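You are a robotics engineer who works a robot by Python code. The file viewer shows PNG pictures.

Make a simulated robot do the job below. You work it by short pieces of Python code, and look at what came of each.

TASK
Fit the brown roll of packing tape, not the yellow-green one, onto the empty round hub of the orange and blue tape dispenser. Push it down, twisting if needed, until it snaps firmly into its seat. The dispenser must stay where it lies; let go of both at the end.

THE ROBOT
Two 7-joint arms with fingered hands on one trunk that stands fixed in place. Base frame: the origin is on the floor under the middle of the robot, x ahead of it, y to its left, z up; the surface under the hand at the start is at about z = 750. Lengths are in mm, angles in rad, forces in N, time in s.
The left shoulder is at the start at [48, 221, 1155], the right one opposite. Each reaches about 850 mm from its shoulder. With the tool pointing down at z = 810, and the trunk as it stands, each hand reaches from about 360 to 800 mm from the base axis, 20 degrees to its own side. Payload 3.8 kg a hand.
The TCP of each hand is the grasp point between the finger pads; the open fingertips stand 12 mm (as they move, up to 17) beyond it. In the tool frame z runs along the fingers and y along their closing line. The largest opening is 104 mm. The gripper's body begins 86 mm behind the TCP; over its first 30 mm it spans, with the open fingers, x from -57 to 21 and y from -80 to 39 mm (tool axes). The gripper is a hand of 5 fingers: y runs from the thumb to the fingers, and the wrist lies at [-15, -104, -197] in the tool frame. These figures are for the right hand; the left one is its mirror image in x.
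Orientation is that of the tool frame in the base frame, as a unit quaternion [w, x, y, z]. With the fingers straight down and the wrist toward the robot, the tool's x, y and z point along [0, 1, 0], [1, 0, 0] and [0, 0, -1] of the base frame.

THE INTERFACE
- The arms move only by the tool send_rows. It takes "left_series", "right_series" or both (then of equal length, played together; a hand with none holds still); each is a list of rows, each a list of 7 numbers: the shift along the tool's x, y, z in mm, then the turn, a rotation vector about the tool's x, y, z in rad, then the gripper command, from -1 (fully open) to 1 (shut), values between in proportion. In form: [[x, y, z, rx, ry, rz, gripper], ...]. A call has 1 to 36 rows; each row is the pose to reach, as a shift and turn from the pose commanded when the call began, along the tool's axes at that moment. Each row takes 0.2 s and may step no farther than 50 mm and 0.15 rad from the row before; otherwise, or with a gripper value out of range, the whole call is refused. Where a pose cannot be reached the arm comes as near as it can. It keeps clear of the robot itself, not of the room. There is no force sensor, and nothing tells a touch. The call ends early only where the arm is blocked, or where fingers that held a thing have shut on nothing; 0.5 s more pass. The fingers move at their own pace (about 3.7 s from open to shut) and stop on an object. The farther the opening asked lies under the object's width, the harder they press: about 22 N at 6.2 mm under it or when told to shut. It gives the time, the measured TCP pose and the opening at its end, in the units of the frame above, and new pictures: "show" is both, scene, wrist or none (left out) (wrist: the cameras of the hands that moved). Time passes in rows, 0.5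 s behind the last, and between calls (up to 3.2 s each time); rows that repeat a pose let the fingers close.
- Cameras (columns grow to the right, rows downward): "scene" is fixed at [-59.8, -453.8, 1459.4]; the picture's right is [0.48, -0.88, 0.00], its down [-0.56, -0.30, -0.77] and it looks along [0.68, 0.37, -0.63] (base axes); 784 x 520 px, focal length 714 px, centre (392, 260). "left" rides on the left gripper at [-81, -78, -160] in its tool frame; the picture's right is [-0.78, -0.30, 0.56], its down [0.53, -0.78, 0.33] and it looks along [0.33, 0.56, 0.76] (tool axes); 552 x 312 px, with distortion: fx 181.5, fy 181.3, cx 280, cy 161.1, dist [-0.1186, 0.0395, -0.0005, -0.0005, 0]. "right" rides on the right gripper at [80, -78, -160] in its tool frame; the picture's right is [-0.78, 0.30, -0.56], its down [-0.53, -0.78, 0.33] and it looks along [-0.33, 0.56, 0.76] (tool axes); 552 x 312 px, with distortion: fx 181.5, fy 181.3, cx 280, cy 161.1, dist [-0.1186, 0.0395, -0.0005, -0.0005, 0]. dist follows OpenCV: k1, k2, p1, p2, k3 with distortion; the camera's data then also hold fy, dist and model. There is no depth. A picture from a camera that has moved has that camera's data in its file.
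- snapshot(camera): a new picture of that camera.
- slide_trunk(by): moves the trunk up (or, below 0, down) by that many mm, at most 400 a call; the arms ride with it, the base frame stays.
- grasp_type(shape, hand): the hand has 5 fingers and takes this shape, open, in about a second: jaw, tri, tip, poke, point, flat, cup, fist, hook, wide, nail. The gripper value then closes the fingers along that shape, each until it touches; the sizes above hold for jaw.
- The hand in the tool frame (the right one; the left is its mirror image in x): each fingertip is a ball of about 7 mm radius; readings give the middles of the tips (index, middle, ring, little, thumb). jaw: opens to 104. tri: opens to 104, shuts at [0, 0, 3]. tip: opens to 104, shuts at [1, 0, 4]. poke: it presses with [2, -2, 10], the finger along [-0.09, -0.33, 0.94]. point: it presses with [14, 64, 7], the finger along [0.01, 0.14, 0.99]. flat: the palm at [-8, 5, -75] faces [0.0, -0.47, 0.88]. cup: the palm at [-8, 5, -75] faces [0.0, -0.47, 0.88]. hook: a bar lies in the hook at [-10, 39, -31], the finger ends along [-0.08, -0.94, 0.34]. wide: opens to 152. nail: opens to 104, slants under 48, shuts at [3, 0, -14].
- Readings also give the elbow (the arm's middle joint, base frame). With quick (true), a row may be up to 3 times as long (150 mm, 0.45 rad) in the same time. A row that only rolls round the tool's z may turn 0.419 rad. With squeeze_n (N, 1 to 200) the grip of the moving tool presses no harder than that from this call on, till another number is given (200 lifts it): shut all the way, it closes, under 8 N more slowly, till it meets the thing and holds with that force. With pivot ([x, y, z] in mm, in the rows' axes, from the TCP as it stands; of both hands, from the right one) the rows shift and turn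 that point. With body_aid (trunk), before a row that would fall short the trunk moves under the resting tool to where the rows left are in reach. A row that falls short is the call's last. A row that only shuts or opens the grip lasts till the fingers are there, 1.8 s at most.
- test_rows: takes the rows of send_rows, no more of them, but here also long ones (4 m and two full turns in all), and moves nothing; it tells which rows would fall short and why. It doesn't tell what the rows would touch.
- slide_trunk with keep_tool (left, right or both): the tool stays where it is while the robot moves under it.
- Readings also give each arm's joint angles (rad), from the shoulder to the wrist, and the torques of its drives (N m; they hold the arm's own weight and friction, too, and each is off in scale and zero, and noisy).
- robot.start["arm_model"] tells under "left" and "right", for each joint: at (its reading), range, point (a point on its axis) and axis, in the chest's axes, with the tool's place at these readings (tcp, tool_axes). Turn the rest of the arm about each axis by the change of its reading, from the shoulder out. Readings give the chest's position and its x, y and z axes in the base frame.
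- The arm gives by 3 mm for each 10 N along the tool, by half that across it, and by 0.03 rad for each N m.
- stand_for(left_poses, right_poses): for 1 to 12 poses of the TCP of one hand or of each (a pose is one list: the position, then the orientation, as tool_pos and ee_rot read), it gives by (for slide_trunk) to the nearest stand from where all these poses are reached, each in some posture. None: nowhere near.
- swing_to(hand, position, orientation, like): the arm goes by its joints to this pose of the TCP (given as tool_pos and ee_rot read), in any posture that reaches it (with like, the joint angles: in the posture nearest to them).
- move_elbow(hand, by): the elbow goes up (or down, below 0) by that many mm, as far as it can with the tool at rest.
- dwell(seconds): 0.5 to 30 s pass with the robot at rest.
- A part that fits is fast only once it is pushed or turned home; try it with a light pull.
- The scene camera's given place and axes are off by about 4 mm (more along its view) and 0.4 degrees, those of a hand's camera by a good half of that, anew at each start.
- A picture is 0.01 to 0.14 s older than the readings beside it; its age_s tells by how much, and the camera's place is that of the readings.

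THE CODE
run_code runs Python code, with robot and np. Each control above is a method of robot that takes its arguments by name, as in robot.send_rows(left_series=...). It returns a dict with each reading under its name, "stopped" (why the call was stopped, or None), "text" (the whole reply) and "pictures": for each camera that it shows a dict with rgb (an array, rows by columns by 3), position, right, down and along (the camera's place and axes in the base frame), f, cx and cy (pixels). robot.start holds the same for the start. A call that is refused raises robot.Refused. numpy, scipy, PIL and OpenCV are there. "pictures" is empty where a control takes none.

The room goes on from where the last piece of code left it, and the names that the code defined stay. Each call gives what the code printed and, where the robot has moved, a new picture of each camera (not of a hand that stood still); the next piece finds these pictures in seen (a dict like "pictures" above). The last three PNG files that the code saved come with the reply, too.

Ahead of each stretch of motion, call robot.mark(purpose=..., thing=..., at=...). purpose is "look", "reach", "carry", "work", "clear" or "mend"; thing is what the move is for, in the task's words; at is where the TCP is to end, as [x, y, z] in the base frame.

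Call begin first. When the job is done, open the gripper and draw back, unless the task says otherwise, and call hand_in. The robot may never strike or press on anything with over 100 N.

Request:
begin()

```text
The code runs in /workdir/runs/start0.
t: 0.0
left_tool_pos: [557.0, -49.0, 1054.7]
left_ee_rot: [0.0, 0.707, 0.707, -0.001]
left_finger_gap: 103.5
left_shape: jaw
left_fingertips: [[-5.7, 57.9, 3.5], [10.9, 58.5, 4.1], [28.2, 59.6, 0.3], [42.8, 57.6, -19.0], [-0.1, -58.5, 1.9]]
left_joint angles: [1.187, -0.126, -0.651, 1.536, 0.159, -1.93, 0.703]
left_joint torques: [15.9, -4.15, 3.27, 4.05, -0.43, 0.68, 0.02]
left_elbow: [310.4, 167.2, 1031.7]
right_tool_pos: [373.1, -464.5, 1036.4]
right_ee_rot: [0.0, 0.707, 0.708, 0.0]
right_finger_gap: 103.6
right_shape: jaw
right_fingertips: [[6.4, 57.9, 3.1], [-10.7, 59.4, 3.9], [-27.7, 58.7, 0.0], [-42.3, 57.7, -19.6], [-0.1, -58.3, 2.0]]
right_joint angles: [0.054, 0.88, 0.84, 2.147, 1.136, -1.822, 0.023]
right_joint torques: [4.06, 12.27, 5.83, 1.88, 0.01, 0.73, 0.02]
right_elbow: [54.6, -463.3, 983.3]
trunk travel left (down, up): [-232.0, 224.0]
chest position: [8.8, -0.0, 1159.5]
chest axes: [[0.9912, 0.0, -0.1327], [0.0, 1.0, 0.0001], [0.1327, -0.0001, 0.9912]]
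at 0 s; pictures: scene, right, left
```

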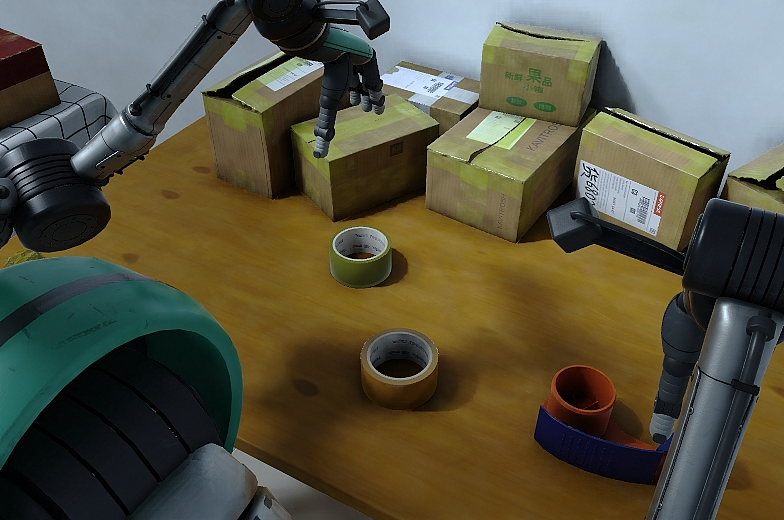

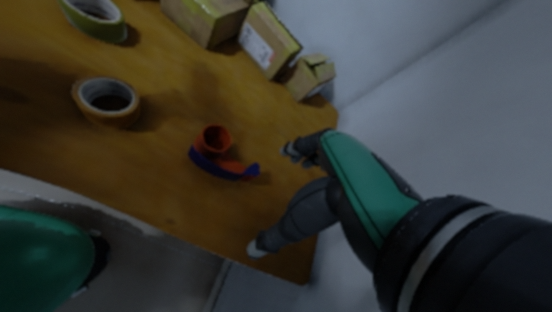

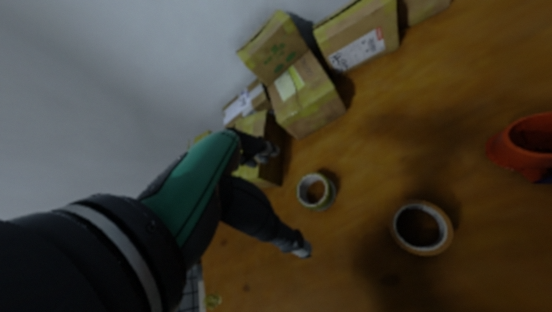

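```python
from PIL import Image
import cv2
S=robot.start
print(S.keys())
for k,p in S['pictures'].items():
    print(k,{a:(b if a!='rgb' else b.shape) for a,b in p.items()})
print(S['arm_model'])
def crop(p,box,s,name):
    im=Image.fromarray(p['rgb'].astype(np.uint8)).crop(box)
    im=im.resize((im.width*s,im.height*s),Image.BICUBIC); im.save(name)
sc=S['pictures']['scene']
crop(sc,(500,335,700,505),5,'a.png')
crop(sc,(330,300,470,430),6,'b.png')
crop(S['pictures']['right'],(50,50,290,210),5,'c.png')
```

```text
dict_keys(['stopped', 'text', 't', 'left_tool_pos', 'left_ee_rot', 'left_finger_gap', 'left_shape', 'left_fingertips', 'left_joint angles', 'left_joint torques', 'left_elbow', 'right_tool_pos', 'right_ee_rot', 'right_finger_gap', 'right_shape', 'right_fingertips', 'right_joint angles', 'right_joint torques', 'right_elbow', 'trunk travel left (down, up)', 'chest position', 'chest axes', 'pictures', 'arm_model'])
scene {'position': array([ -59.8, -453.8, 1459.4]), 'right': array([ 0.4807, -0.8769,  0.    ]), 'down': array([-0.5557, -0.3046, -0.7735]), 'along': array([ 0.6783,  0.3719, -0.6337]), 'f': 714.3, 'cx': 392.0, 'cy': 260.0, 'age_s': 0.02, 'rgb': (520, 784, 3)}
right {'position': array([ 296.2, -384.6, 1194.5]), 'right': array([ 0.2973, -0.7764,  0.5557]), 'down': array([-0.7766, -0.5352, -0.3322]), 'along': array([ 0.5554, -0.3328, -0.7621]), 'f': 181.5, 'cx': 280.0, 'cy': 161.1, 'fy': 181.3, 'dist': array([-0.1186,  0.0395, -0.0005, -0.0005,  0.    ]), 'model': 'radial', 'age_s': 0.022, 'rgb': (312, 552, 3)}
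left {'position': array([ 478.9, -129.7, 1213.6]), 'right': array([-0.2963, -0.776 , -0.5568]), 'down': array([-0.7769,  0.535 , -0.332 ]), 'along': array([ 0.5555,  0.3342, -0.7614]), 'f': 181.5, 'cx': 280.0, 'cy': 161.1, 'fy': 181.3, 'dist': array([-0.1186,  0.0395, -0.0005, -0.0005,  0.    ]), 'model': 'radial', 'age_s': 0.033, 'rgb': (312, 552, 3)}
{'left': {'at': [1.18613, -0.12549, -0.65014, 1.53537, 0.15882, -1.93086, 0.70267], 'range': [[-1.15192, 2.96706], [-0.40143, 2.56563], [-2.56563, 2.56563], [0.03491, 2.51327], [-2.86234, 2.86234], [-2.00713, 2.00713], [-3.00197, 3.00197]], 'point': [[39.7, 152.2, 0.2], [39.7, 221.3, 0.2], [120.3, 210.3, -32.4], [315.0, 166.9, -85.8], [369.4, 100.4, -18.6], [427.5, -34.4, 149.3], [466.1, -34.4, 110.2]], 'axis': [[0.0, -1.0, 0.0001], [0.3751, 0.0001, 0.927], [-0.9197, 0.1252, 0.3721], [-0.3194, -0.7898, -0.5237], [-0.2607, 0.6045, -0.7527], [-0.4594, -0.7634, -0.454], [-0.7028, -0.0001, 0.7114]], 'slides': [False, False, False, False, False, False, False], 'tcp': [557.3, -49.4, -32.3], 'tool_axes': [[-0.0004, 1.0, -0.0002], [0.9911, 0.0004, 0.1332], [0.1332, -0.0002, -0.9911]]}, 'right': {'at': [0.05393, 0.8793, 0.83968, 2.14693, 1.13638, -1.82247, 0.02234], 'range': [[-1.15192, 2.96706], [-0.40143, 2.56563], [-2.56563, 2.56563], [0.03491, 2.51327], [-2.86234, 2.86234], [-2.00713, 2.00713], [-3.00197, 3.00197]], 'point': [[39.7, -151.9, 0.3], [39.7, -220.9, 0.3], [42.7, -288.4, -55.5], [68.6, -460.0, -167.6], [133.7, -484.4, -83.6], [248.4, -479.6, 107.6], [287.0, -479.6, 68.4]], 'axis': [[0.0, -1.0, 0.0001], [-0.9985, 0.0, -0.0541], [0.0345, -0.7704, -0.6366], [-0.7711, -0.4257, 0.4734], [0.5143, 0.0218, 0.8573], [0.0159, -0.9997, 0.0159], [0.7024, -0.0002, -0.7118]], 'slides': [False, False, False, False, False, False, False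], 'tcp': [378.0, -464.6, -74.1], 'tool_axes': [[0.0, 1.0, -0.0002], [0.9912, 0.0, 0.1326], [0.1326, -0.0002, -0.9912]]}}
at 0 s; pictures: a.png, b.png, c.png
```

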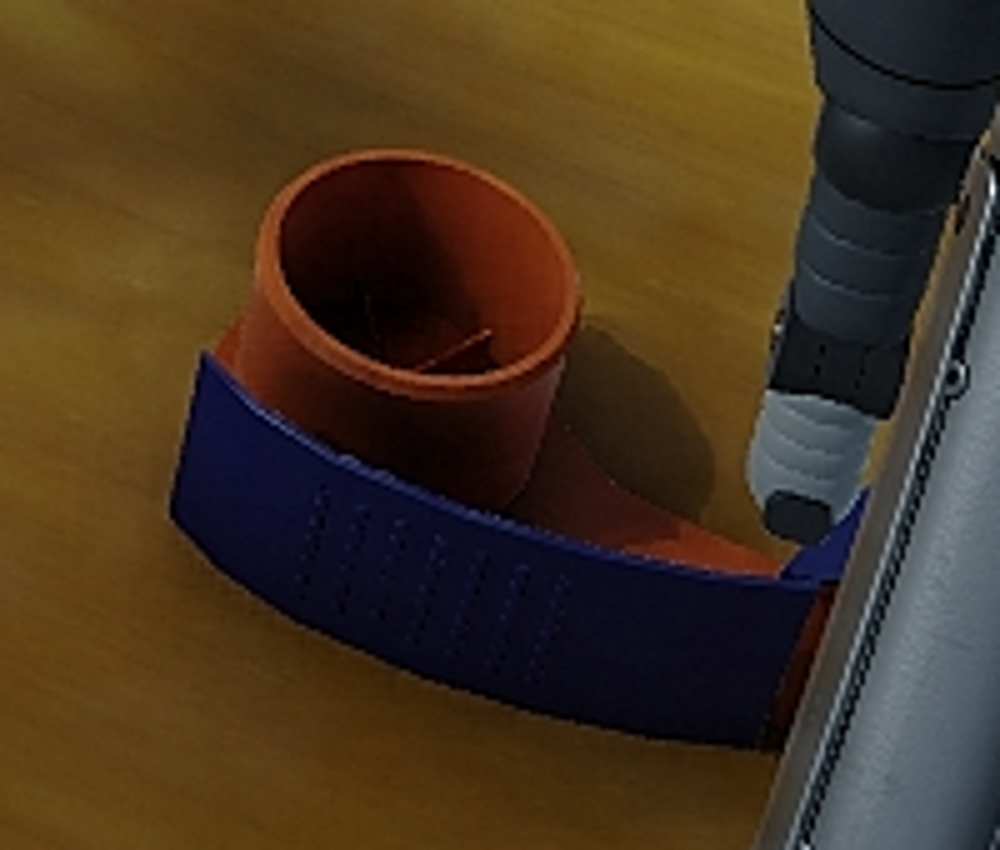

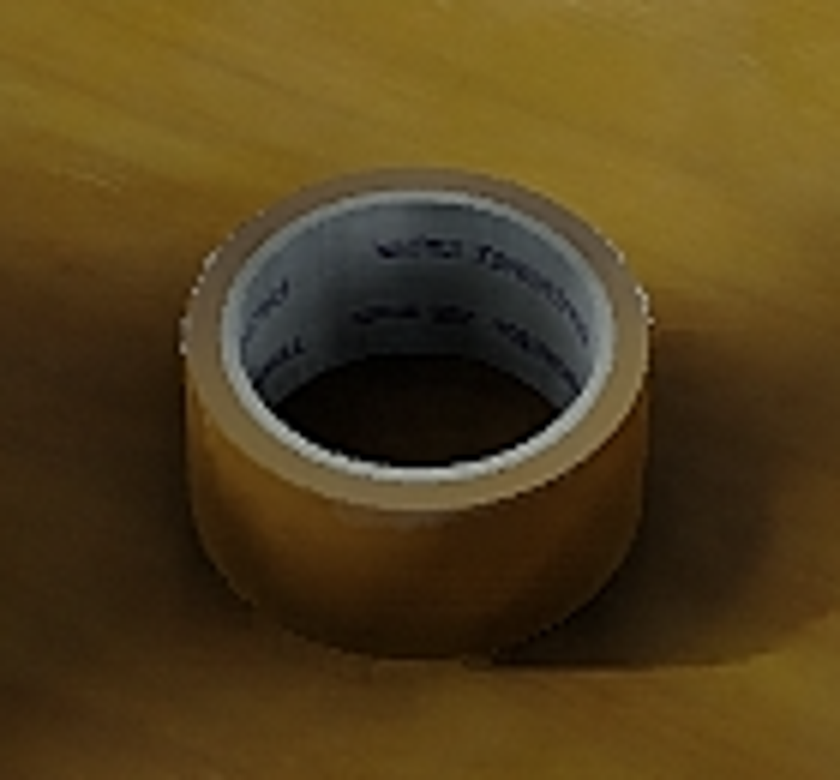

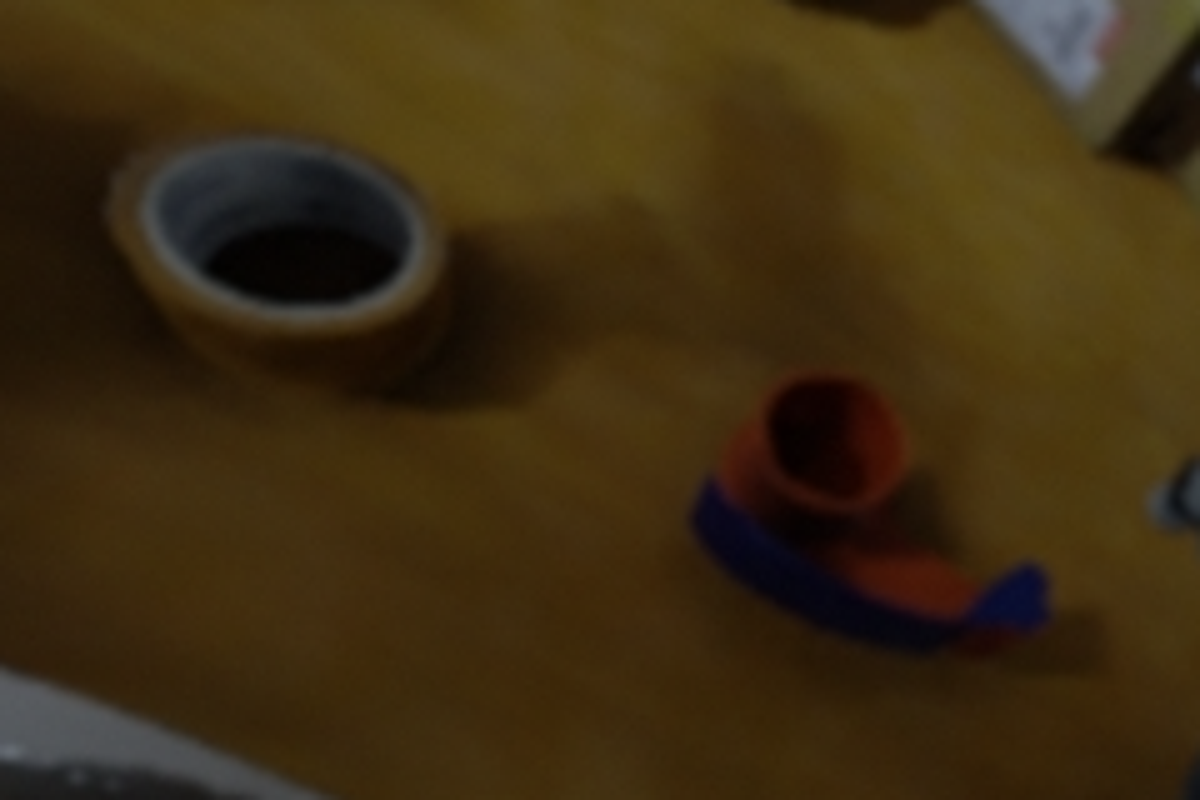

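```python
from scipy.optimize import least_squares
from scipy.spatial.transform import Rotation as Rot
from scipy.ndimage import map_coordinates, gaussian_filter
from PIL import ImageDraw
def camR(p):
    M=np.array([p['right'],p['down'],p['along']],float)
    u,s,vt=np.linalg.svd(M); return u@vt
def proj(p,P):
    P=np.atleast_2d(np.array(P,float)); q=(P-p['position'])@camR(p).T
    x=q[:,0]/q[:,2]; y=q[:,1]/q[:,2]
    if 'dist' in p:
        k1,k2,p1,p2,k3=p['dist']; r2=x*x+y*y; f=1+k1*r2+k2*r2**2+k3*r2**3
        x,y=x*f+2*p1*x*y+p2*(r2+2*x*x), y*f+p1*(r2+2*y*y)+2*p2*x*y
    return np.c_[p['f']*x+p['cx'],p.get('fy',p['f'])*y+p['cy']]
def ray(p,uv):
    uv=np.atleast_2d(np.array(uv,float))
    xd=(uv[:,0]-p['cx'])/p['f']; yd=(uv[:,1]-p['cy'])/p.get('fy',p['f']); x=xd.copy(); y=yd.copy()
    if 'dist' in p:
        k1,k2,p1,p2,k3=p['dist']
        for i in range(60):
            r2=x*x+y*y; f=1+k1*r2+k2*r2**2+k3*r2**3
            x,y=(xd-2*p1*x*y-p2*(r2+2*x*x))/f,(yd-p1*(r2+2*y*y)-2*p2*x*y)/f
    d=np.c_[x,y,np.ones_like(x)]@camR(p)
    return d/np.linalg.norm(d,axis=1)[:,None]
def onz(p,uv,z):
    d=ray(p,uv); return p['position']+d*((z-p['position'][2])/d[:,2])[:,None]
def tri(obs):
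    A=np.zeros((3,3));b=np.zeros(3)
    for p,uv in obs:
        d=ray(p,uv)[0]; M=np.eye(3)-np.outer(d,d); A+=M; b+=M@p['position']
    X=np.linalg.solve(A,b)
    return X,[ (proj(p,X)[0]-uv).round(1) for p,uv in obs]
R0=S['pictures']['right']; L0=S['pictures']['left']
def c2(box,s,pts): return np.array(pts,float)/s+np.array(box[:2])-0.5
print('roll',tri([(sc,c2((330,300),6,(418,335))),(R0,c2((50,50),5,(285,228))),(L0,(418,226))]))
print('hub',tri([(sc,c2((500,335),5,(418,268))),(R0,c2((50,50),5,(832,438)))]))
print('green',tri([(sc,(360,243)),(L0,(313,190))]))
crop(L0,(372,90,552,270),5,'a.png')
for z in (790,800,810):
    P=onz(sc,c2((330,300),6,[(187,340),(650,335),(418,168),(418,510),(238,335),(598,335)]),z); print(z,P.round(1),np.linalg.norm(P[0]-P[1]),np.linalg.norm(P[2]-P[3]),np.linalg.norm(P[4]-P[5]))
```

```text
roll (array([ 481.65226477, -161.06069595,  799.29362171]), [array([-4.3,  0.9]), array([ 3. , -0.7]), array([1.5, 0.1])])
hub (array([ 523.13097939, -381.44448409,  820.85657748]), [array([-3.8, -0.3]), array([1.9, 0.5])])
green (array([645.76611371,  -9.91263116, 810.36666021]), [array([-1.9, -0.1]), array([ 0.6, -0.9])])
790 [[ 468.6 -118.7  790. ]
 [ 517.  -204.1  790. ]
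 [ 537.4 -137.2  790. ]
 [ 450.8 -183.8  790. ]
 [ 475.  -127.5  790. ]
 [ 511.7 -194.4  790. ]] 98.08824738108461 98.33471120865914 76.29706506765862
800 [[ 460.7 -123.8  800. ]
 [ 508.4 -207.8  800. ]
 [ 528.5 -141.9  800. ]
 [ 443.2 -187.8  800. ]
 [ 467.  -132.4  800. ]
 [ 503.1 -198.3  800. ]] 96.62293146562169 96.86571343141586 75.15728220139545
810 [[ 452.8 -128.8  810. ]
 [ 499.7 -211.5  810. ]
 [ 519.6 -146.7  810. ]
 [ 435.6 -191.9  810. ]
 [ 459.  -137.2  810. ]
 [ 494.6 -202.1  810. ]] 95.15761555015891 95.39671565417275 74.01749933513219
at 0 s; pictures: a.png
```

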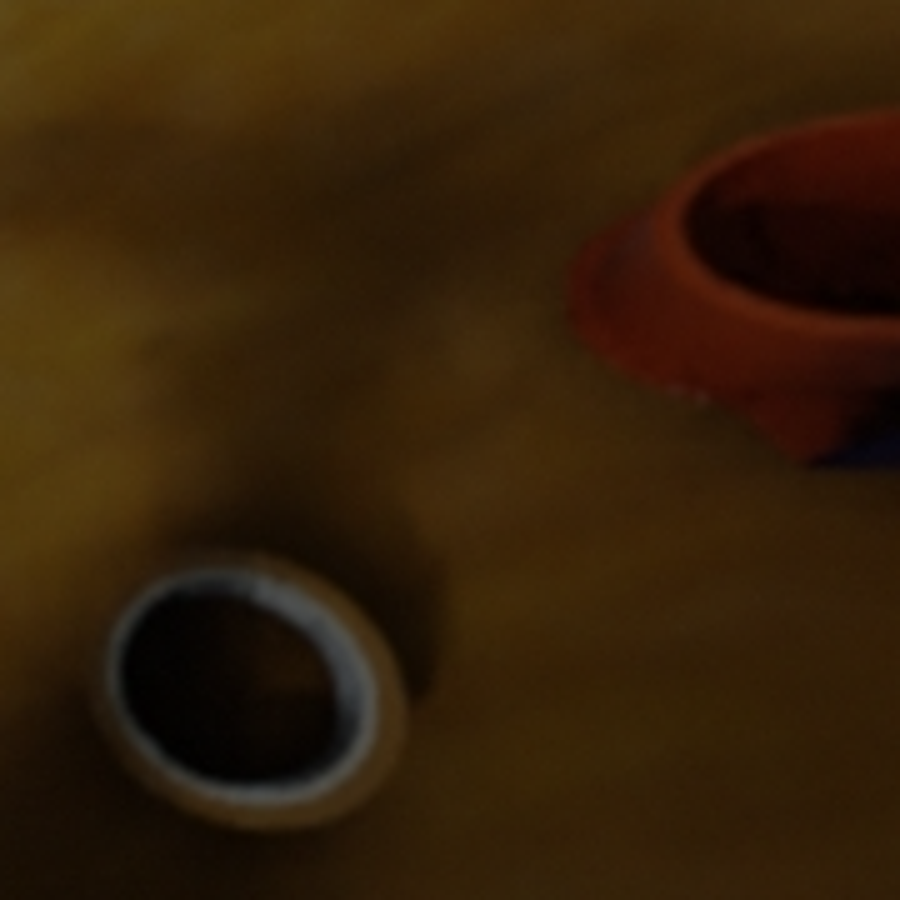

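```python
def avg(cam,n=8):
    ps=[robot.snapshot(camera=cam) for i in range(n)]
    ps=[q['pictures'][cam] if 'pictures' in q else q for q in ps]
    p=dict(ps[0]); p['rgb']=np.mean([q['rgb'].astype(float) for q in ps],0); return p
sc=avg('scene'); R0=avg('right'); L0=avg('left')
def circ(c,r,a=None):
    if a is None: a=np.linspace(0,2*np.pi,73)
    return np.array(c,float)+r*np.c_[np.cos(a),np.sin(a),0*a]
def view(p,box,s,name,curves=(),pts=(),gain=1.0,gam=1.0):
    a=np.clip(255*(np.clip(p['rgb']*gain,0,255)/255.)**gam,0,255).astype(np.uint8)
    im=Image.fromarray(a).crop(box); im=im.resize((im.width*s,im.height*s),Image.BICUBIC)
    d=ImageDraw.Draw(im); cols=['cyan','lime','magenta','yellow','white','red']
    for i,C in enumerate(curves):
        uv=(proj(p,C)+0.5-np.array(box[:2]))*s
        for u in uv: d.ellipse([u[0]-1,u[1]-1,u[0]+1,u[1]+1],fill=cols[i%6])
    for i,U in enumerate(pts):
        uv=(np.atleast_2d(U)+0.5-np.array(box[:2]))*s
        for u in uv: d.ellipse([u[0]-2,u[1]-2,u[0]+2,u[1]+2],outline=cols[i%6])
    im.save(name)
def pose(r,h):
    q=r[h+'_ee_rot']; return np.array(r[h+'_tool_pos'],float),Rot.from_quat([q[1],q[2],q[3],q[0]])
def tips(r,h):
    p,R=pose(r,h); return p+R.apply(np.array(r[h+'_fingertips']))
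view(sc,(500,335,700,505),5,'a.png',[tips(S,'right')],gam=0.6)
view(sc,(290,50,410,170),7,'b.png',[tips(S,'left')],gam=0.7)
g_top=c2((500,335),5,[(205,352),(260,402),(340,455),(440,497),(540,535),(640,562),(740,578),(815,585)])
g_bot=c2((500,335),5,[(170,515),(230,575),(300,625),(400,668),(500,703),(600,728),(700,745),(760,748)])
print(onz(sc,g_bot,750).round(1))
for z in (795,800,805,810): print(z,onz(sc,g_top,z).round(1)[[0,-1]])
for z in (805,810,815,820):
    P=onz(sc,c2((500,335),5,[(255,262),(581,295),(395,149),(445,400)]),z); print(z,P.round(1),np.linalg.norm(P[0]-P[1]),np.linalg.norm(P[2]-P[3]))
print(onz(sc,c2((330,300),6,[(418,660)]),750),onz(sc,c2((330,300),6,[(418,510)]),800))
```

```text
[[ 486.  -348.6  750. ]
 [ 476.5 -367.   750. ]
 [ 471.  -386.   750. ]
 [ 470.8 -410.1  750. ]
 [ 472.7 -433.   750. ]
 [ 477.2 -454.8  750. ]
 [ 483.7 -475.9  750. ]
 [ 489.5 -488.   750. ]]
795 [[ 499.4 -346.4  795. ]
 [ 502.1 -486.9  795. ]]
800 [[ 495.2 -347.2  800. ]
 [ 497.9 -486.6  800. ]]
805 [[ 491.  -348.   805. ]
 [ 493.6 -486.4  805. ]]
810 [[ 486.8 -348.9  810. ]
 [ 489.4 -486.1  810. ]]
805 [[ 522.5 -349.3  805. ]
 [ 549.8 -419.9  805. ]
 [ 573.6 -367.5  805. ]
 [ 504.2 -400.9  805. ]] 75.69029382954136 76.99942199328906
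810 [[ 518.1 -350.1  810. ]
 [ 545.1 -420.2  810. ]
 [ 568.7 -368.2  810. ]
 [ 499.9 -401.3  810. ]] 75.11197556984132 76.41110122622547
815 [[ 513.6 -350.9  815. ]
 [ 540.5 -420.4  815. ]
 [ 563.9 -368.8  815. ]
 [ 495.5 -401.7  815. ]] 74.53365731014131 75.82278045916185
820 [[ 509.2 -351.7  820. ]
 [ 535.8 -420.7  820. ]
 [ 559.  -369.5  820. ]
 [ 491.2 -402.1  820. ]] 73.95533905044125 75.23445969209814
[[ 445.59416985 -186.92127394  750.        ]] [[ 443.20890825 -187.84544511  800.        ]]
at 0 s; pictures: a.png, b.png
```

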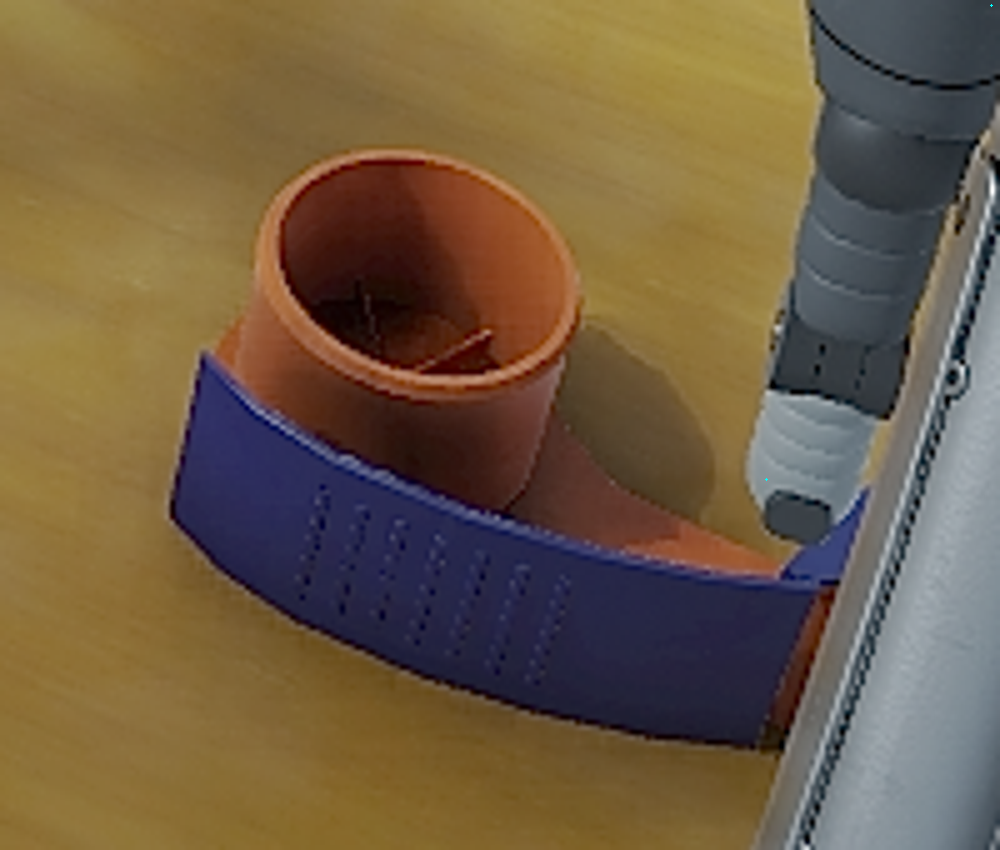

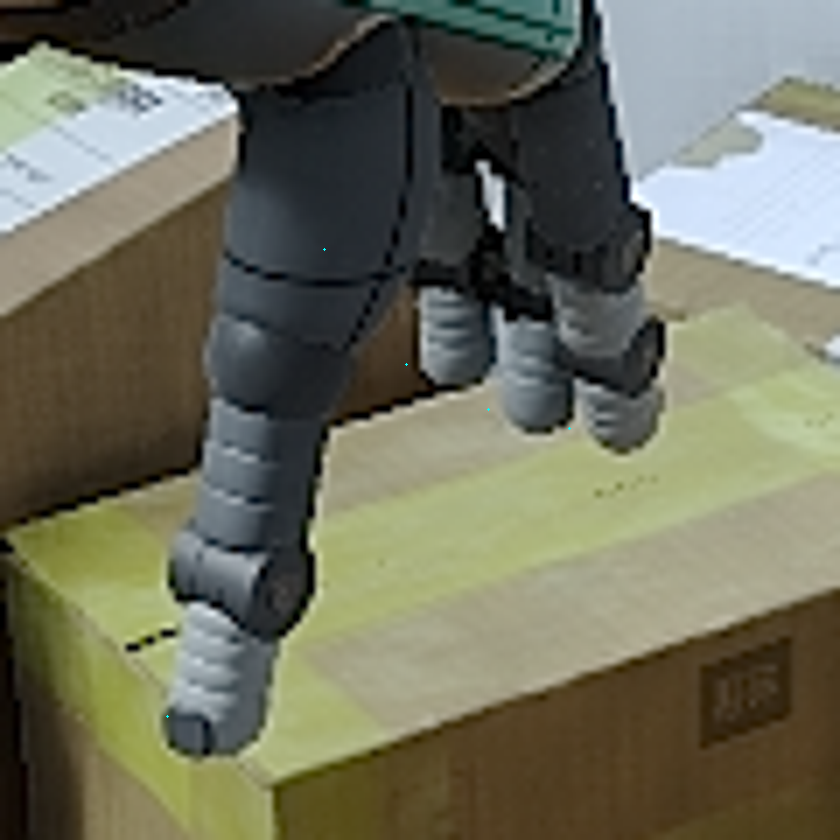

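```python
def edges(p,C,ch,sign,w=3.0,sig=0.6):
    im=gaussian_filter(ch(p['rgb'].astype(float)),sig)
    uv=proj(p,C); t=np.gradient(uv,axis=0); n=np.c_[t[:,1],-t[:,0]]; n/=np.linalg.norm(n,axis=1)[:,None]
    cen=uv.mean(0)
    if ((uv-cen)*n).sum()<0: n=-n
    s=np.arange(-w,w+.01,0.1); out=[]
    for u,m in zip(uv,n):
        q=u+s[:,None]*m
        if q[:,0].max()>im.shape[1]-2 or q.min()<1 or q[:,1].max()>im.shape[0]-2: continue
        v=map_coordinates(im,[q[:,1],q[:,0]],order=3,prefilter=False); g=np.gradient(v)*sign
        i=np.argmax(g)
        if 1<i<len(s)-2: out.append(q[i])
    return np.array(out)
blue=lambda a:a[...,2]
red=lambda a:a[...,0]-1.5*a[...,1]
e_sc_core=edges(sc,circ([485.3,-165.5,800],40.5),blue,-1,1.8)
e_R_core=edges(R0,circ(onz(R0,c2((50,50),5,(285,228)),800)[0],41),blue,-1,3)
e_L_core=edges(L0,circ(onz(L0,c2((372,90),5,(238,683)),800)[0],41),blue,-1,3)
e_sc_hub=edges(sc,circ([528.5,-385.5,815],37.5,np.radians(np.linspace(-85,95,37))),red,-1,3)
e_R_hub=edges(R0,circ(onz(R0,c2((50,50),5,(832,440)),815)[0],37.5,np.radians(np.linspace(-85,85,37))),red,-1,3)
e_L_hub=edges(L0,circ([529,-379,815],33),lambda a:a[...,0],1,4)
view(R0,(60,50,340,280),4,'a.png',[tips(S,'right')],[e_R_core,e_R_hub],gam=0.6)
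view(L0,(230,90,552,280),4,'b.png',[tips(S,'left'),circ([529,-379,815],37.5)],[e_L_core,e_L_hub],gam=0.6)
view(sc,(340,310,640,450),4,'c.png',[],[e_sc_core,e_sc_hub],gam=0.7)
```

```text
at 0 s; pictures: a.png, b.png, c.png
```

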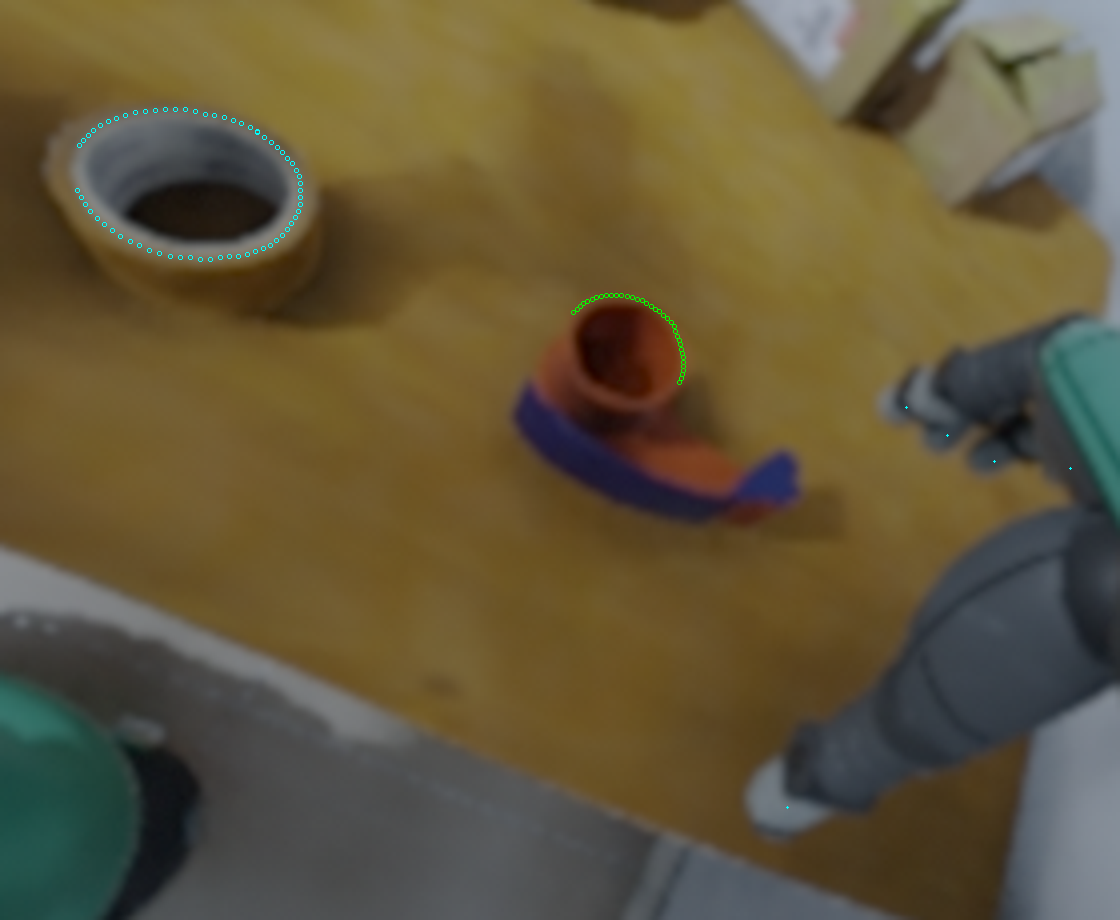

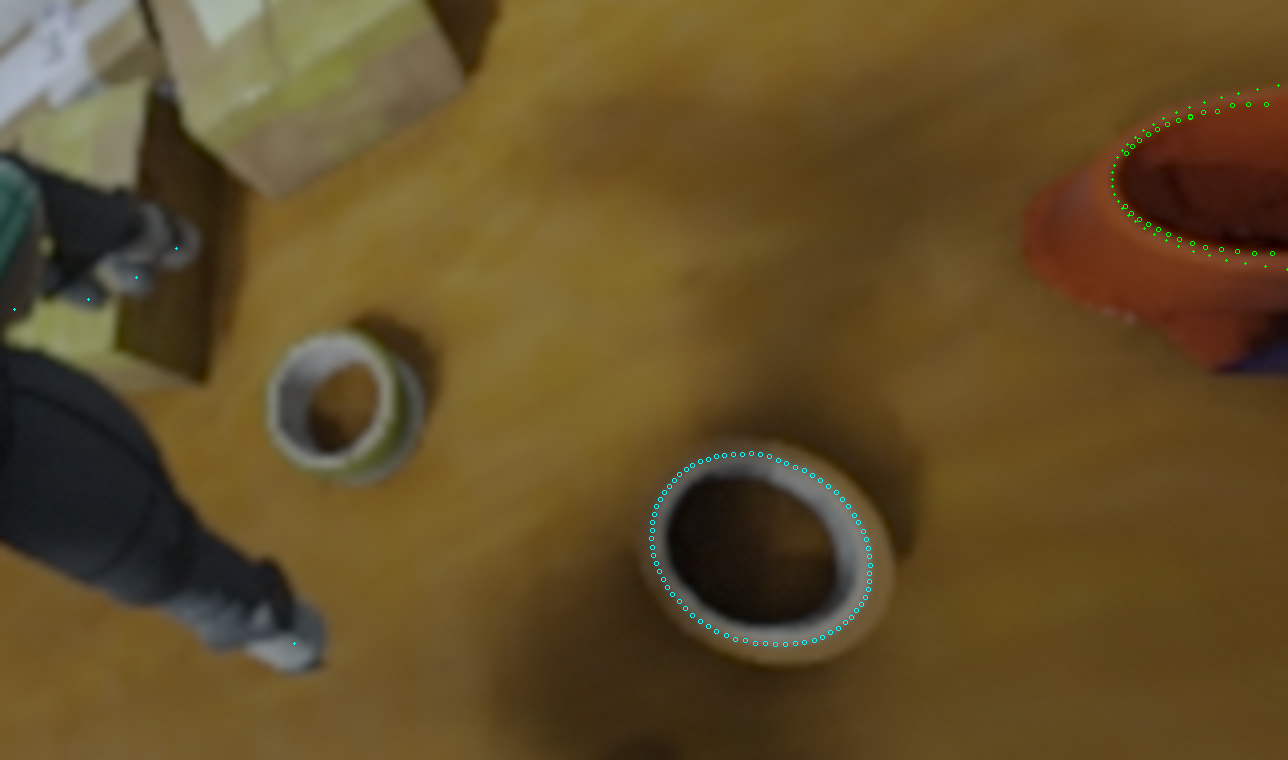

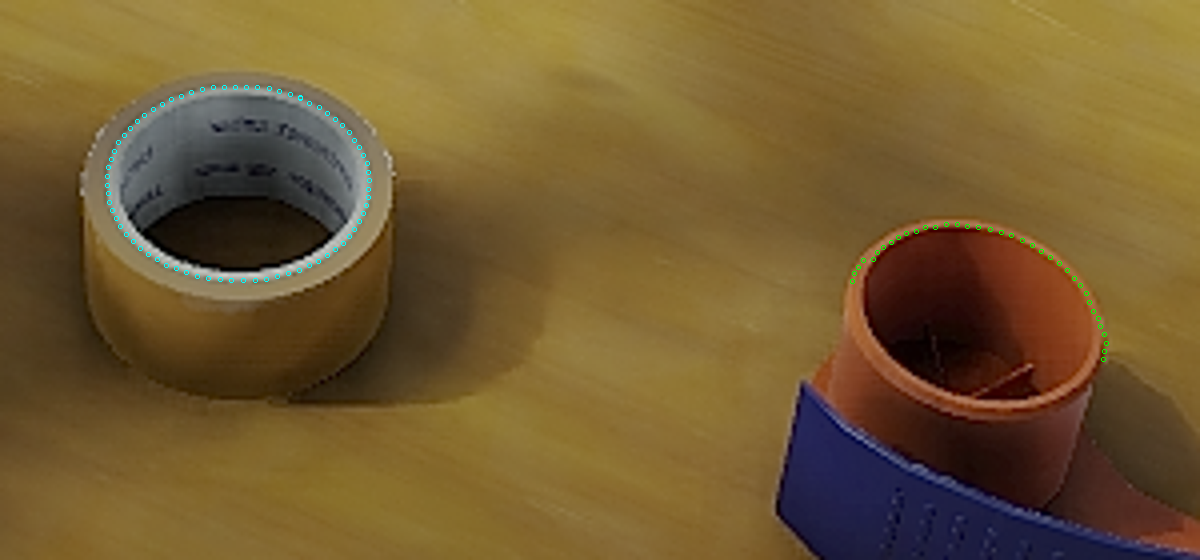

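```python
rch=lambda a:np.log(a[...,0]+8)
e_sc_hin=edges(sc,circ([528.5,-385.5,815],33.5,np.radians(np.linspace(20,270,51))),lambda a:a[...,0],1,3)
e_R_hin=edges(R0,circ(onz(R0,c2((50,50),5,(832,440)),815)[0],33.5,np.radians(np.linspace(20,240,41))),lambda a:a[...,0],1,3)
e_L_hin=e_L_hub
def corr(p,d):
    M=camR(p); q=dict(p); q['position']=p['position']+np.array(d[:3])@M
    M2=Rot.from_rotvec(d[3:6]).as_matrix()@M
    q['right'],q['down'],q['along']=M2; return q
def cres(p,uv,c,r):
    P=onz(p,uv,c[2]); v=P-np.array(c); v[:,2]=0; rr=np.linalg.norm(v,axis=1)
    Q=np.array(c)+v/rr[:,None]*r
    t=np.c_[-v[:,1],v[:,0],0*rr]/rr[:,None]
    a=proj(p,Q); b=proj(p,Q+0.1*t)-a; b/=np.linalg.norm(b,axis=1)[:,None]
    e=uv-a; return e[:,0]*b[:,1]-e[:,1]*b[:,0]
tl=tips(S,'left'); tr=tips(S,'right')
tip_sc=[(tl[0],c2((290,50),7,(620,412))),(tl[1],c2((290,50),7,(535,395))),(tl[2],c2((290,50),7,(456,350))),(tl[4],c2((290,50),7,(218,706))),(tr[4],c2((500,335),5,(810,470)))]
roll_bot=c2((330,300),6,[(215,570),(280,625),(350,652),(418,660),(490,650),(560,615),(620,555)])
roll_out=c2((330,300),6,[(187,340),(650,335),(418,168),(418,510),(300,487),(540,482)])
def f(x):
    s,r,l=corr(sc,x[0:6]),corr(R0,x[6:12]),corr(L0,x[12:18])
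    rc,rr,hc,hr,ro,zt=x[18:21],x[21],x[22:25],x[25],x[26],x[27]
    o=[x[0:3]/[3,3,5],x[3:6]/0.006,x[6:9]/2,x[9:12]/0.004,x[12:15]/2,x[15:18]/0.004]
    for p,e in ((s,e_sc_core),(r,e_R_core),(l,e_L_core)): o.append(cres(p,e,rc,rr)/1.0)
    for p,e in ((s,e_sc_hin),(r,e_R_hin),(l,e_L_hin)): o.append(cres(p,e,hc,hr)/1.0)
    for P,u in tip_sc: o.append((proj(s,P)[0]-u)/1.5)
    o.append(cres(s,roll_out,rc,ro)/.5); o.append(cres(s,roll_bot,[rc[0],rc[1],zt],ro)/.7); o.append([(zt-750)/3])
    return np.concatenate(o)
x0=np.r_[np.zeros(18),482,-160,800,41,526,-380,815,33.5,48,750]
so=least_squares(f,x0,x_scale='jac',loss='soft_l1'); X=so.x
np.set_printoptions(suppress=True,precision=3,linewidth=160)
sd=np.sqrt(np.diag(np.linalg.inv(so.jac.T@so.jac)))
print(X[:18].reshape(3,6)); print(X[18:]); print(sd[18:]); print(so.cost)
scc=corr(sc,X[:6]); Rc=corr(R0,X[6:12]); Lc=corr(L0,X[12:18])
hub=X[22:25].copy(); roll=X[18:21].copy()
gb=onz(scc,g_bot,X[27]); print(gb-hub)
for z in (805,810,813):
    g=onz(scc,g_top,z)-hub; print(z); print(np.c_[g,np.hypot(g[:,0],g[:,1]),np.degrees(np.arctan2(g[:,1],g[:,0]))%360].round(1))
view(scc,(520,350,640,470),8,'a.png',[circ(hub,X[25]),circ(hub-[0,0,2],37.7),circ([hub[0],hub[1],755],36.5)],[e_sc_hin],gam=0.6)
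view(Rc,(180,115,270,190),10,'b.png',[circ(hub,X[25]),circ([hub[0],hub[1],755],48),onz(scc,g_top,810),gb],[e_R_hin],gam=0.6)
```

```text
[[-3.73   1.921 -0.429  0.     0.004  0.004]
 [-0.993 -1.352 -0.374  0.003  0.001 -0.005]
 [ 0.424  1.241  0.379  0.002 -0.     0.003]]
[ 481.867 -158.745  797.619   41.761  531.851 -378.631  809.119   32.845   48.468  750.424]
[1.7   1.349 2.004 0.219 1.998 1.236 2.296 0.268 0.397 2.198]
30.027222511247082
[[ -51.203   35.215  -58.695]
 [ -60.585   16.795  -58.695]
 [ -65.919   -2.201  -58.695]
 [ -65.939  -26.178  -58.695]
 [ -63.888  -49.031  -58.695]
 [ -59.29   -70.786  -58.695]
 [ -52.678  -91.753  -58.695]
 [ -46.865 -103.804  -58.695]]
805
[[ -45.9   35.9   -4.1   58.3  142. ]
 [ -53.5   19.9   -4.1   57.1  159.6]
 [ -59.    -0.8   -4.1   59.1  180.8]
 [ -59.3  -23.9   -4.1   64.   201.9]
 [ -58.6  -46.2   -4.1   74.6  218.3]
 [ -55.   -67.3   -4.1   86.9  230.8]
 [ -48.6  -87.4   -4.1  100.   241. ]
 [ -42.5 -102.1   -4.1  110.6  247.4]]
810
[[ -50.1   35.     0.9   61.2  145. ]
 [ -57.7   19.2    0.9   60.8  161.6]
 [ -63.1   -1.3    0.9   63.2  181.2]
 [ -63.4  -24.3    0.9   67.9  200.9]
 [ -62.7  -46.4    0.9   78.   216.5]
 [ -59.1  -67.4    0.9   89.6  228.7]
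 [ -52.7  -87.3    0.9  102.   238.9]
 [ -46.7 -101.9    0.9  112.1  245.4]]
813
[[ -52.6   34.6    3.9   63.   146.7]
 [ -60.2   18.8    3.9   63.   162.7]
 [ -65.6   -1.7    3.9   65.6  181.4]
 [ -65.9  -24.5    3.9   70.3  200.4]
 [ -65.2  -46.5    3.9   80.1  215.5]
 [ -61.6  -67.4    3.9   91.3  227.6]
 [ -55.2  -87.3    3.9  103.3  237.7]
 [ -49.2 -101.8    3.9  113.1  244.2]]
at 0 s; pictures: a.png, b.png
```

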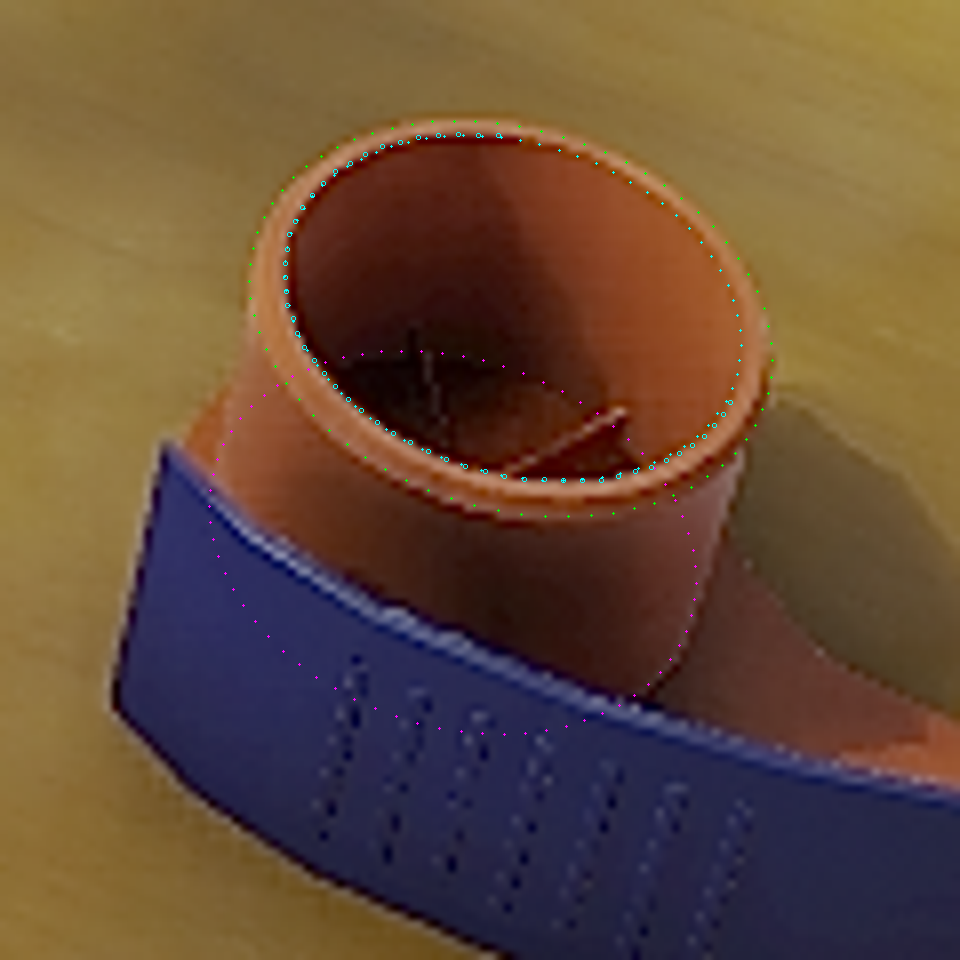

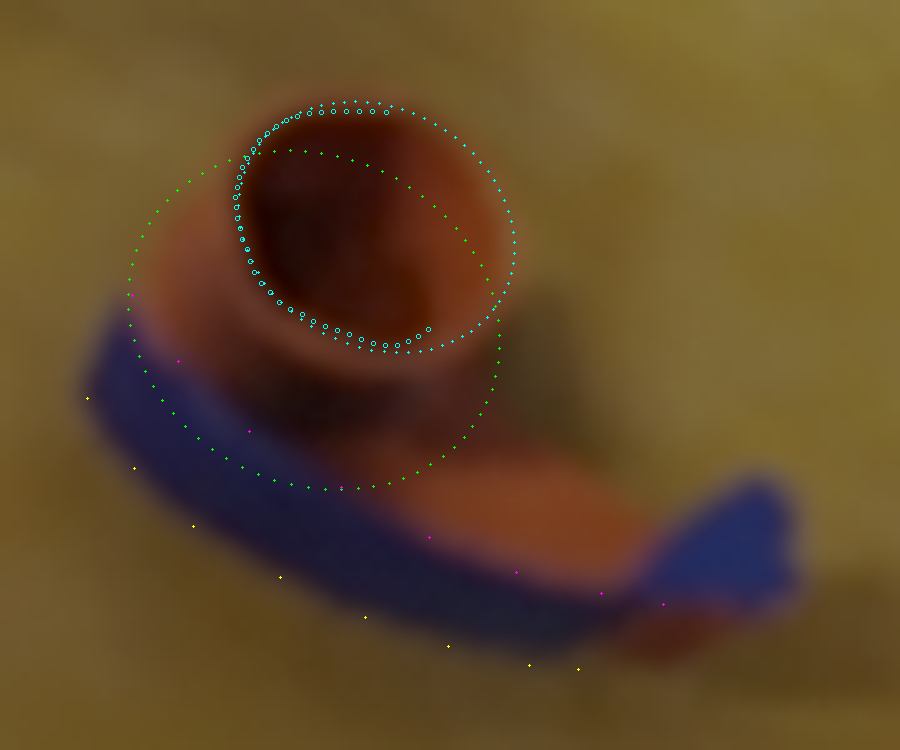

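```python
def Ryaw(deg):
    t=np.radians(deg); return Rot.from_matrix(np.array([[-np.sin(t),np.cos(t),0],[np.cos(t),np.sin(t),0],[0,0,-1]]).T)
cmd=list(pose(S,'right')); gcmd=-1
def torows(poses):
    p0,R0_=cmd
    return [[*map(float,R0_.inv().apply(p-p0)),*map(float,(R0_.inv()*R).as_rotvec()),float(g)] for p,R,g in poses]
def line(p1,R1,g1,n,start=None,smooth=True):
    p0,Ra,g0=start if start else (cmd[0],cmd[1],gcmd)
    rv=(Ra.inv()*R1).as_rotvec(); out=[]
    for i in range(1,n+1):
        s=i/n
        if smooth: s=s*s*(3-2*s)
        out.append((p0+(np.array(p1,float)-p0)*s,Ra*Rot.from_rotvec(rv*s),g0+(g1-g0)*s))
    return out
log=[]
def go(poses,**k):
    global gcmd
    r=robot.send_rows(right_series=torows(poses),**k)
    cmd[0],cmd[1],gcmd=poses[-1]
    log.append(r); p,R=pose(r,'right')
    print('stopped',r['stopped'],'t',r['t'],'pos',p,'err',(p-cmd[0]).round(1),'rot err',(R*cmd[1].inv()).as_rotvec().round(4),'gap',r['right_finger_gap'])
    print(' tips',r['right_fingertips']); print(' q',r['right_joint angles'],'tau',r['right_joint torques'],'elbow',r['right_elbow'])
    return r
def gv(gap): return 1-2*gap/152
Rg=Ryaw(72); off=Rg.apply([6,0,0])
ph=np.r_[roll[:2],835]+off
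pp=[(ph,Rg,-1),(np.r_[roll[:2],782]+off,Rg,-1),(np.r_[roll[:2],880]+off,Rg,-1),(np.r_[hub[:2],880]+off,Rg,-1),(np.r_[hub[:2],775]+off,Rg,-1),(np.r_[hub[:2],775]+off,Ryaw(88),-1),(np.r_[hub[:2],775]+off,Ryaw(58),-1)]
print(robot.test_rows(right_series=torows(pp))['text'])
print(robot.test_rows(right_series=torows(line(ph,Rg,gv(128),14)))['text'])
```

```text
every row is in reach
right fingertips at the last pose, as now bent (base frame): [[552.0, -325.0, 772.0], [567.0, -333.0, 771.0], [582.0, -342.0, 775.0], [593.0, -352.0, 794.0], [495.0, -427.0, 773.0]]
every row is in reach
right fingertips at the last pose, as now bent (base frame): [[489.0, -100.0, 832.0], [506.0, -105.0, 831.0], [522.0, -110.0, 835.0], [536.0, -116.0, 854.0], [459.0, -213.0, 833.0]]
at 0 s; pictures: scene
```

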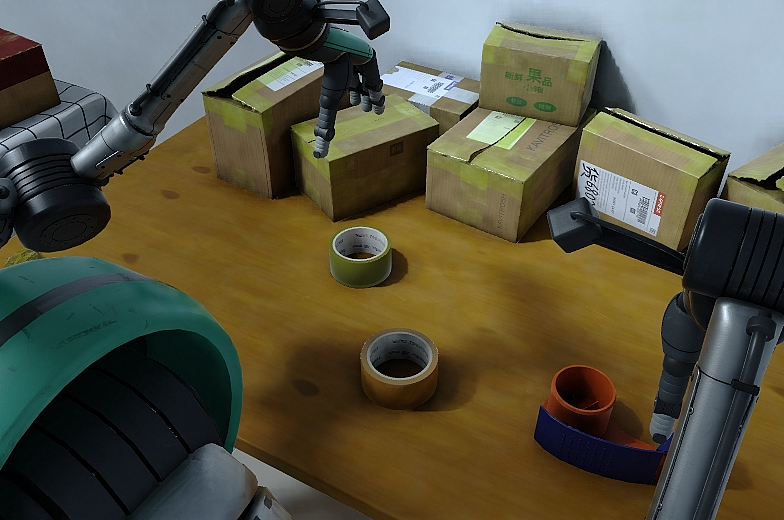

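```python
robot.mark(purpose='reach',thing='brown roll of packing tape',at=[float(v) for v in np.r_[roll[:2],782]+off])
r=robot.grasp_type(shape='wide',hand='right'); print(r['text'])
r=go(line(ph,Rg,gv(128),14))
R1=avg('right'); L1=avg('left'); sc1=avg('scene'); r1=r
view(corr(R1,X[6:12]),(130,60,430,312),4,'a.png',[circ(roll,X[21]),circ(roll,X[26]),tips(r,'right'),circ(hub,X[25])],gam=0.6)
view(corr(sc1,X[:6]),(300,220,720,510),3,'b.png',[circ(roll,X[21]),circ(roll,X[26]),tips(r,'right'),circ(hub,X[25])],gam=0.7)
```

```text
t: 0.9
left_tool_pos: [557.0, -49.0, 1054.7]
left_ee_rot: [0.0, 0.707, 0.707, -0.001]
left_finger_gap: 103.5
left_shape: jaw
left_fingertips: [[-5.7, 57.9, 3.5], [10.9, 58.5, 4.1], [28.2, 59.6, 0.3], [42.8, 57.6, -19.0], [-0.1, -58.5, 1.9]]
left_joint angles: [1.187, -0.126, -0.651, 1.536, 0.159, -1.93, 0.703]
left_joint torques: [16.12, -3.8, 3.59, 3.92, -0.41, 0.65, 0.02]
left_elbow: [310.4, 167.2, 1031.7]
right_tool_pos: [373.1, -464.5, 1036.5]
right_ee_rot: [0.0, 0.707, 0.708, 0.0]
right_finger_gap: 150.1
right_shape: wide
right_fingertips: [[5.6, 81.1, -13.7], [-10.5, 79.7, -11.1], [-28.1, 79.3, -13.1], [-44.4, 72.9, -32.8], [-0.3, -82.7, -14.4]]
right_joint angles: [0.054, 0.88, 0.84, 2.147, 1.136, -1.822, 0.023]
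right_joint torques: [4.38, 12.53, 5.74, 1.88, -0.04, 0.77, -0.02]
right_elbow: [54.6, -463.3, 983.3]
trunk travel left (down, up): [-232.0, 224.0]
chest position: [8.8, -0.0, 1159.5]
chest axes: [[0.9912, 0.0, -0.1326], [0.0, 1.0, 0.0001], [0.1326, -0.0001, 0.9912]]
stopped None t 4.2 pos [ 478.4 -156.5  833.6] err [ 2.2  0.4 -1.4] rot err [-0.002  0.    -0.001] gap 128.1
 tips [[6.2, 69.7, -3.9], [-10.9, 71.7, -3.1], [-27.5, 72.2, -7.7], [-43.6, 68.6, -27.8], [-0.1, -70.4, -5.2]]
 q [0.56, 0.682, -0.428, 1.806, 1.244, -1.393, -0.724] tau [8.51, 5.3, 7.56, 4.16, 0.64, 0.59, 0.0] elbow [169.9, -396.8, 953.2]
at 4 s; pictures: scene, right, a.png, b.png
```

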